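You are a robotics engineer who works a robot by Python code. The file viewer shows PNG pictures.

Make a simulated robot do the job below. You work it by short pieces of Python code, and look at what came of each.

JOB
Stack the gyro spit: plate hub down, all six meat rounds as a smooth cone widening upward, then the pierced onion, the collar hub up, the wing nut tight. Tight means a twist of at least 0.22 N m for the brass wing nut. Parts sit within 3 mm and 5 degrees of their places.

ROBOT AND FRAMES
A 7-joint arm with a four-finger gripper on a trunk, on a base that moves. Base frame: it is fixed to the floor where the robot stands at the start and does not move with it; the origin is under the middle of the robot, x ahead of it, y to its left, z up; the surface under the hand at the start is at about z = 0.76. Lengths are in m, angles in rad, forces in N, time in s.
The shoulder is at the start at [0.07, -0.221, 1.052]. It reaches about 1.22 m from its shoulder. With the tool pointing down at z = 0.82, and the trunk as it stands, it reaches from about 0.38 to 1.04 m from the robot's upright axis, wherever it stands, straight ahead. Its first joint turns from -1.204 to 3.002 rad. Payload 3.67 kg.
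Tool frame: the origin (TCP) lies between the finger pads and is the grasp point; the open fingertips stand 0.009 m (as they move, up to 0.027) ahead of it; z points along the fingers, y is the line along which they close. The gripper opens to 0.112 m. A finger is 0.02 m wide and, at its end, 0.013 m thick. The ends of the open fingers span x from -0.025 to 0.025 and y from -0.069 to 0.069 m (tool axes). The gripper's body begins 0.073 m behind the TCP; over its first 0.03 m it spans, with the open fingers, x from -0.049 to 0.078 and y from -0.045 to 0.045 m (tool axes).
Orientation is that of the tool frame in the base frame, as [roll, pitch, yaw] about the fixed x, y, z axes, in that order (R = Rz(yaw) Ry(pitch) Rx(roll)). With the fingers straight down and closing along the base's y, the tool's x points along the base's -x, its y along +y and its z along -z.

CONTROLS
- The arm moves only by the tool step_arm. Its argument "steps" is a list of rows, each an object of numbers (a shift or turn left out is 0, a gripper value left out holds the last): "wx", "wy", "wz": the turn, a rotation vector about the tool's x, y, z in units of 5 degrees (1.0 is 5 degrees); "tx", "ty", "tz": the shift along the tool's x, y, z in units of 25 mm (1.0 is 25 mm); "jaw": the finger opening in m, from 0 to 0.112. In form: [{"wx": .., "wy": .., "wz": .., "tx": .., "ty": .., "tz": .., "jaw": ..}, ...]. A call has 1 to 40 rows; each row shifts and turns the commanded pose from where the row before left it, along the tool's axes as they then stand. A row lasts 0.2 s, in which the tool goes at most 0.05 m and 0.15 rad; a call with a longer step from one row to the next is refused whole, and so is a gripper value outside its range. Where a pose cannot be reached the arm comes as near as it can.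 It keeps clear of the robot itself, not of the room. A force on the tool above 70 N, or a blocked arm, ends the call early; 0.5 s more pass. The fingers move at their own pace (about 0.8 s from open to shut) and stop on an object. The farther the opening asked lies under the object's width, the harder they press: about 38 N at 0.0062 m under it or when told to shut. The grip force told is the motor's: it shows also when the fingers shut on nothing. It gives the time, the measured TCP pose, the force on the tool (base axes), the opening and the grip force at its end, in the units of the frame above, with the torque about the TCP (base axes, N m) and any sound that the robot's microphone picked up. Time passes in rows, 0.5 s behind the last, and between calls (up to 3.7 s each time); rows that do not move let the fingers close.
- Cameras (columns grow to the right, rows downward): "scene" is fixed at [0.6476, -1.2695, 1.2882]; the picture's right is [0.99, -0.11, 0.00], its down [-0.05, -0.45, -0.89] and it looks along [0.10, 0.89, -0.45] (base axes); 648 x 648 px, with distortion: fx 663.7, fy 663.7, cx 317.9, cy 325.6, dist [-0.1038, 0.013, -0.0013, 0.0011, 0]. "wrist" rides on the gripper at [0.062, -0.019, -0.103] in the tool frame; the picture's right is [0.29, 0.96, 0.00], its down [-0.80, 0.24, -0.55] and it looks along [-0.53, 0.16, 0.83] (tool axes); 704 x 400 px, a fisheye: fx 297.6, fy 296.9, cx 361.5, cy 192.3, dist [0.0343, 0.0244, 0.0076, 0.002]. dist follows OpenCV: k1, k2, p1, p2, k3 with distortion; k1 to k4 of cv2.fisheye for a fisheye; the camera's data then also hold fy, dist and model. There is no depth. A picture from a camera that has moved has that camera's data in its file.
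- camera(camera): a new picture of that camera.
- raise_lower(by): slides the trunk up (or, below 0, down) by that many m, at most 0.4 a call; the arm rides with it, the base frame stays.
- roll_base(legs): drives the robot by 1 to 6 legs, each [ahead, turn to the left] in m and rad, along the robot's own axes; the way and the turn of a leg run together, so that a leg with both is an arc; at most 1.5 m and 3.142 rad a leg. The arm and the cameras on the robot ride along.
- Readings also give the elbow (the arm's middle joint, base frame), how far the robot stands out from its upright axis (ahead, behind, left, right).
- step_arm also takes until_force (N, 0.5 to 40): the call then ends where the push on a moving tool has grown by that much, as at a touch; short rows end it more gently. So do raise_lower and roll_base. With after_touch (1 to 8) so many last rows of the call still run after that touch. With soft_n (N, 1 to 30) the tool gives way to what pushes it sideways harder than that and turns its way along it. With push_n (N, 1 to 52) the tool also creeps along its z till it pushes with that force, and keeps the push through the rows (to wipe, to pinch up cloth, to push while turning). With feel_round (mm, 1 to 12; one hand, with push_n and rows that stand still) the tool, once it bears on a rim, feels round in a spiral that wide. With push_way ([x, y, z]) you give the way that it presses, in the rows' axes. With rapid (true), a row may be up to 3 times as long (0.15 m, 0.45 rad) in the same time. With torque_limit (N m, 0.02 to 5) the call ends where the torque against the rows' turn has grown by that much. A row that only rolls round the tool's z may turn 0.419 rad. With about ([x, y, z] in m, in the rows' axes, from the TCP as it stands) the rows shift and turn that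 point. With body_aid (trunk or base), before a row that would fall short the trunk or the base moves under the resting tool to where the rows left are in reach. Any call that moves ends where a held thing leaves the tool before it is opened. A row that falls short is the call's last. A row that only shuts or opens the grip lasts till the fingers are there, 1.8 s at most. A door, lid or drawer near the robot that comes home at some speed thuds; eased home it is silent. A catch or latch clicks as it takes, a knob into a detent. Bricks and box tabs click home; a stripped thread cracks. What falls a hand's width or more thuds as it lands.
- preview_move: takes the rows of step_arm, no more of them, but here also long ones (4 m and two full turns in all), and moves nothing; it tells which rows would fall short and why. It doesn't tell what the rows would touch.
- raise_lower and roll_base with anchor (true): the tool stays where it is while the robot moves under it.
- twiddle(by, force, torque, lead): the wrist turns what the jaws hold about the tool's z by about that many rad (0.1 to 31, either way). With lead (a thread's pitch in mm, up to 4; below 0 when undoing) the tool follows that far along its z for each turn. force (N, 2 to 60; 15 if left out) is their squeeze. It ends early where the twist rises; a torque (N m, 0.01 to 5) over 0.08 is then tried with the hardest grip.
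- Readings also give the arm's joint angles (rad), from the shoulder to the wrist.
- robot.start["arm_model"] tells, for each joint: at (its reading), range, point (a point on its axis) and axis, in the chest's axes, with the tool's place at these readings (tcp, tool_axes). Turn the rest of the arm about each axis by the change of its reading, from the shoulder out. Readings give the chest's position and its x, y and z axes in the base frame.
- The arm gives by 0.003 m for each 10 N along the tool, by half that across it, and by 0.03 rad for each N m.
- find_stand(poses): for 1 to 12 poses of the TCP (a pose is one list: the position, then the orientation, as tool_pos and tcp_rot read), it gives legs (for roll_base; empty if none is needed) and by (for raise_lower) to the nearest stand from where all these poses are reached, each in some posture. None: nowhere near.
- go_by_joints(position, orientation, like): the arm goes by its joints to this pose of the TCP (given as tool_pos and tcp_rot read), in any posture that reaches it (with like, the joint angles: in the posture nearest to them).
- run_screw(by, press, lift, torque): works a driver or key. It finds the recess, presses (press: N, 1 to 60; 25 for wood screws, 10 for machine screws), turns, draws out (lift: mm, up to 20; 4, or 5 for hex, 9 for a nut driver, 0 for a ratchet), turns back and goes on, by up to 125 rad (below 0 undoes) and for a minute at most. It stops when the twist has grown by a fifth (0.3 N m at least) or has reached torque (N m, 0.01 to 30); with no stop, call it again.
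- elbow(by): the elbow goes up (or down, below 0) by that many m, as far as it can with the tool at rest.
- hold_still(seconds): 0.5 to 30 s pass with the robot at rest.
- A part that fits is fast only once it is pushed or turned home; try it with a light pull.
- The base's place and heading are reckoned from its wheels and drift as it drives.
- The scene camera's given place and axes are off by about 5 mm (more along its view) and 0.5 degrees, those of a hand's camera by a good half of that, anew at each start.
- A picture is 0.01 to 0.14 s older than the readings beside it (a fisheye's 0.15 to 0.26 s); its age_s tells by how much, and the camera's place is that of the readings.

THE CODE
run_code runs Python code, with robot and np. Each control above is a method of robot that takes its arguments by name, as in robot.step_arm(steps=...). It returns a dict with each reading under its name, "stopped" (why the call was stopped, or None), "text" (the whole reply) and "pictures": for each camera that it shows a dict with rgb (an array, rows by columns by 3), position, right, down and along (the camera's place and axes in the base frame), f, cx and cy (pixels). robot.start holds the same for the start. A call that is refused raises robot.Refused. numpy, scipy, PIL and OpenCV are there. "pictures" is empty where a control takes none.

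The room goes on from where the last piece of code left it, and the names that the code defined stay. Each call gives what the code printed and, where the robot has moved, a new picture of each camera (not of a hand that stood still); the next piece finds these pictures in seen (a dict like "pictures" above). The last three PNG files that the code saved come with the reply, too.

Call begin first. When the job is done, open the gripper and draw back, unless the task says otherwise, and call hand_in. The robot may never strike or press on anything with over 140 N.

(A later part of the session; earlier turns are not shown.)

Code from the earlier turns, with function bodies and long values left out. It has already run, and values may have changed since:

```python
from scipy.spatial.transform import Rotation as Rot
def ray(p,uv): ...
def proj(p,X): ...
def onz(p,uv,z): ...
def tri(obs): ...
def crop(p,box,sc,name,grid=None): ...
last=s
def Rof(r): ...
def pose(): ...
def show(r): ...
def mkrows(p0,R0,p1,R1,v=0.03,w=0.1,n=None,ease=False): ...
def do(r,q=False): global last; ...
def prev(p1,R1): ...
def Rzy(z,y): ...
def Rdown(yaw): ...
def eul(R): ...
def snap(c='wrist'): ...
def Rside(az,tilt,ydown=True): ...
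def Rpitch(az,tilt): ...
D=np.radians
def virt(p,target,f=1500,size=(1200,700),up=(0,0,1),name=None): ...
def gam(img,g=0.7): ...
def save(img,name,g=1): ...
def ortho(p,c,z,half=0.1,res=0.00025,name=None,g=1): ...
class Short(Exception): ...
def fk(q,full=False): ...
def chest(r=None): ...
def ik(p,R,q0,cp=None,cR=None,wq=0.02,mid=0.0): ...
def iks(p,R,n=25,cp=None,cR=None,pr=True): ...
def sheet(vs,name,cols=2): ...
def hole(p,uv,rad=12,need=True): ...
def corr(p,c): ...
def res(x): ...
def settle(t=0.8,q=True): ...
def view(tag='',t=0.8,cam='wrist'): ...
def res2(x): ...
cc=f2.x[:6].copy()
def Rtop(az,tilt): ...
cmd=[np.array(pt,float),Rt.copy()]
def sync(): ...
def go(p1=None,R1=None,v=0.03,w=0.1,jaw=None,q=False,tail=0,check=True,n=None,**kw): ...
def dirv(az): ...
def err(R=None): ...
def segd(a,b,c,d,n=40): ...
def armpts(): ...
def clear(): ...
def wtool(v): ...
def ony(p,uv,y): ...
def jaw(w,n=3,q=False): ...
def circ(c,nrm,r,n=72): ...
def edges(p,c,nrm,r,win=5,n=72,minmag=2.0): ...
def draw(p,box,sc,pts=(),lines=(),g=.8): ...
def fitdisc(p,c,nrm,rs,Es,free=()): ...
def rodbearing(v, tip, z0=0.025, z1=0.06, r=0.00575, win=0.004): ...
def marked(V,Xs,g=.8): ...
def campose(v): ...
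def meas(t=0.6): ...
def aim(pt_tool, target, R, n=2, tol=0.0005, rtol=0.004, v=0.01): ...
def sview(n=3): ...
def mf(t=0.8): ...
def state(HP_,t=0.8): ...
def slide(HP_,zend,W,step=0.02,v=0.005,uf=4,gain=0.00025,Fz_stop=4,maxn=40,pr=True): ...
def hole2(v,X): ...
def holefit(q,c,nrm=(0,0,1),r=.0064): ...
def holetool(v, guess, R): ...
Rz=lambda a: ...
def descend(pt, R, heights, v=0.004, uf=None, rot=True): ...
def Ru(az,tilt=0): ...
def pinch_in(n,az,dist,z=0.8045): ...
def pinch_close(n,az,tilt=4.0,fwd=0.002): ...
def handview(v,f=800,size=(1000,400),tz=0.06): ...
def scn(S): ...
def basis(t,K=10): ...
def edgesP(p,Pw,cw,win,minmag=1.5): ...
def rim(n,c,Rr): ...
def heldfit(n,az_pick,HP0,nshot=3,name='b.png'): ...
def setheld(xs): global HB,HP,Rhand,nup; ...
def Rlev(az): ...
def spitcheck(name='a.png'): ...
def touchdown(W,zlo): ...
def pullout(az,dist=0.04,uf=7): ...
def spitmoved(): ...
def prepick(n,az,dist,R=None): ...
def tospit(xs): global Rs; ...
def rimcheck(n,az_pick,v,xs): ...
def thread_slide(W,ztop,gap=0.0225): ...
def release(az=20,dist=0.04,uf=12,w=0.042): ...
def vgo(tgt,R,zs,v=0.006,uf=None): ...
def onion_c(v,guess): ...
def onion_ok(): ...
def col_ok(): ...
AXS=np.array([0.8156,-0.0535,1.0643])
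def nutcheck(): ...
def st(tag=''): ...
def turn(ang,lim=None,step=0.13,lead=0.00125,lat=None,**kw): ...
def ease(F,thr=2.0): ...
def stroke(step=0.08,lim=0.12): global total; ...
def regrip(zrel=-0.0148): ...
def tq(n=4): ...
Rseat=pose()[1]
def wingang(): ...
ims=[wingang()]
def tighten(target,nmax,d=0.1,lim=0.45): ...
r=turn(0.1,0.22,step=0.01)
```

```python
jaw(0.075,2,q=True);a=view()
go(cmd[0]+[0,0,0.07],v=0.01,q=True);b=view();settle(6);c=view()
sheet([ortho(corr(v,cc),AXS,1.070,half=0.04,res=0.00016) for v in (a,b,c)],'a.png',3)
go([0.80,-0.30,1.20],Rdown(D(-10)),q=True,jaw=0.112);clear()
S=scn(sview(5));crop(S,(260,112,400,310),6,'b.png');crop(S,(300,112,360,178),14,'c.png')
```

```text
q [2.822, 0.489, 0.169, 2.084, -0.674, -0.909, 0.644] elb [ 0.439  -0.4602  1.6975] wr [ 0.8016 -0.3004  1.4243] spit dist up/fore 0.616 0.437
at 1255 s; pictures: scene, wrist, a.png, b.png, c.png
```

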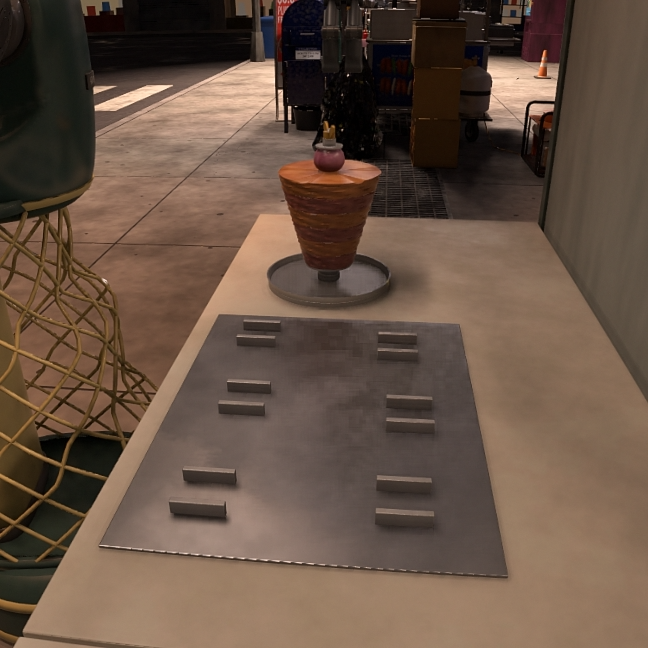

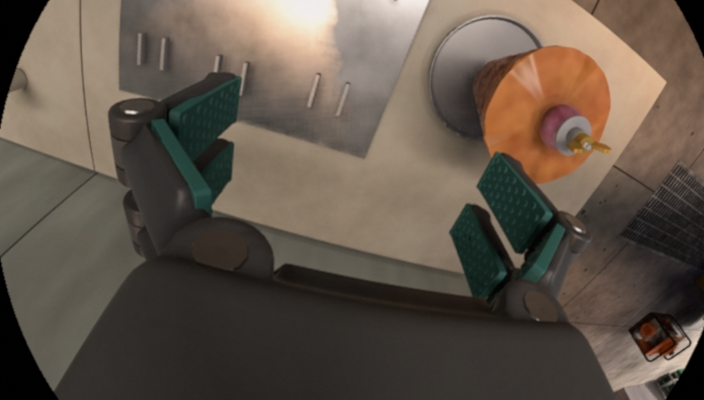

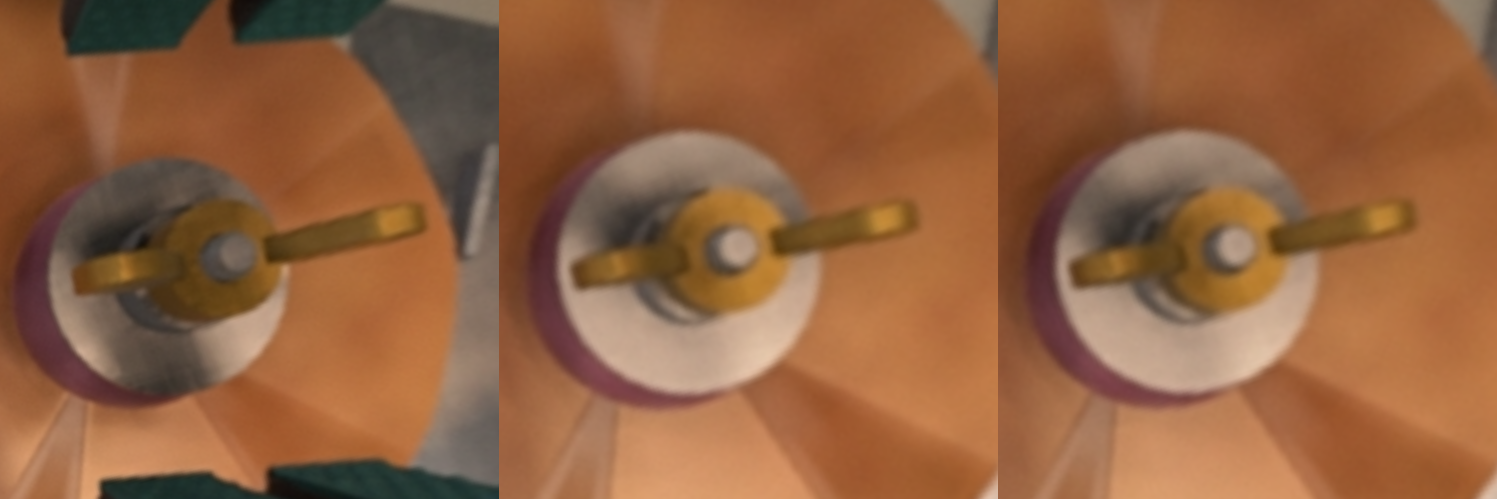

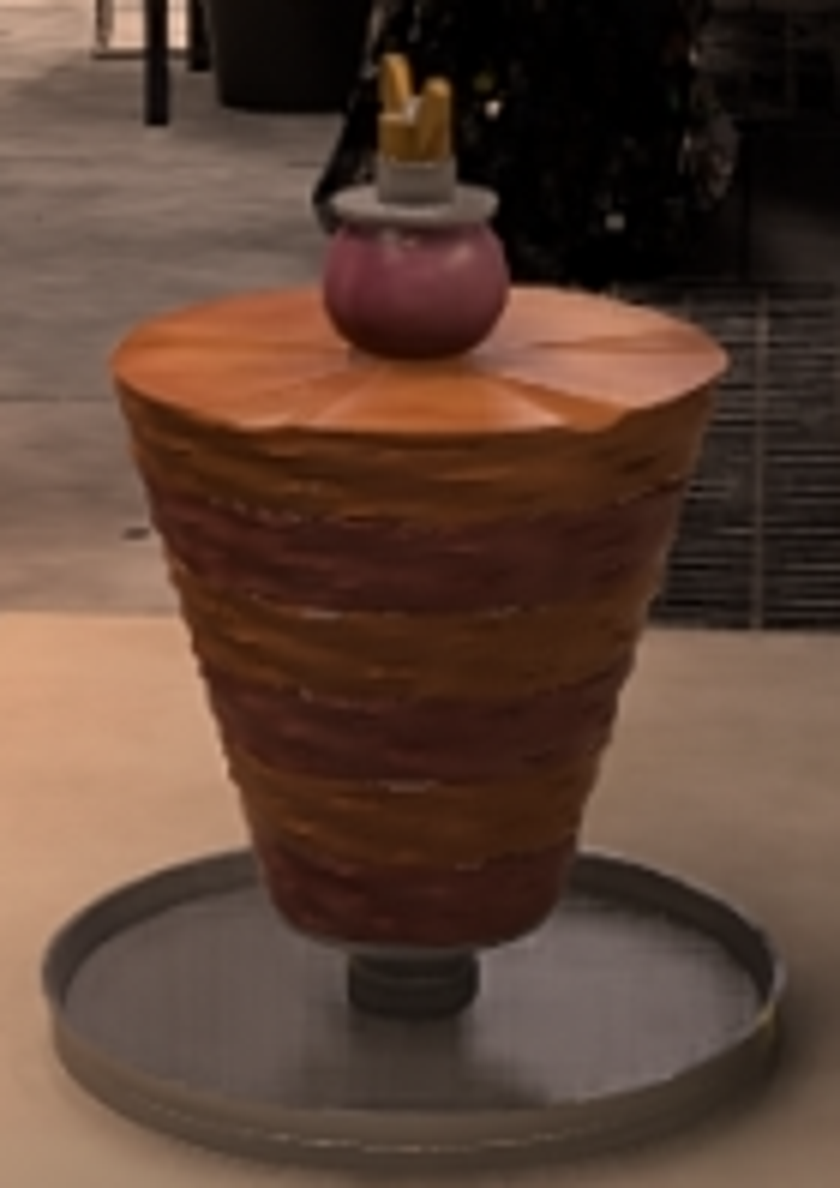

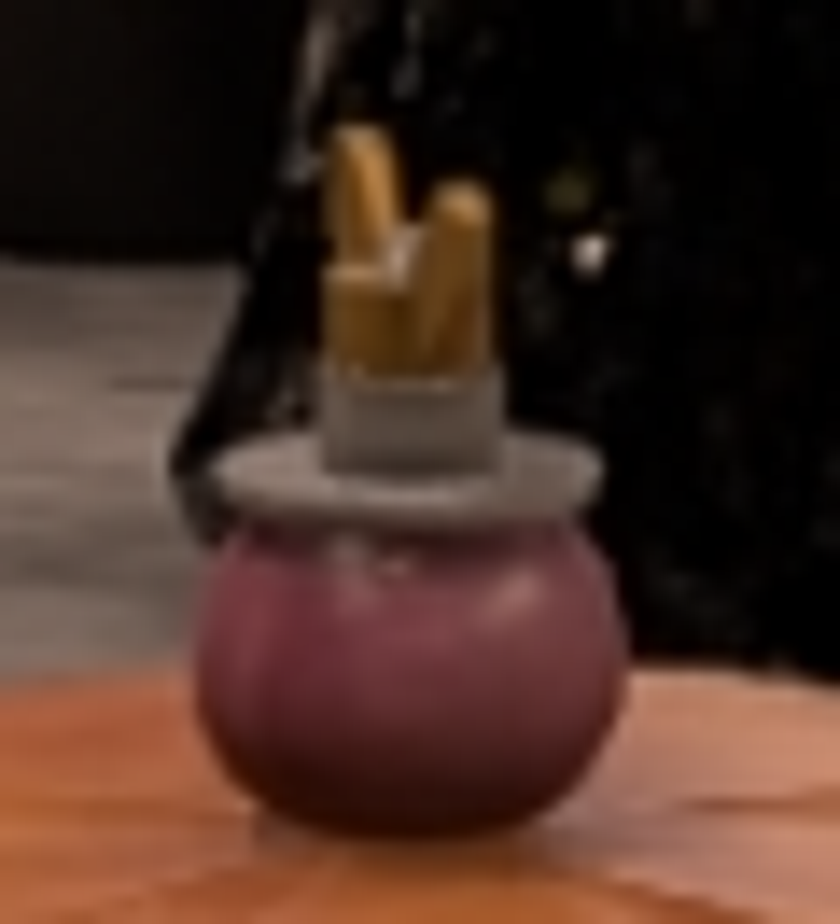

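Request:
hand_in()

```text
Handed in.
```

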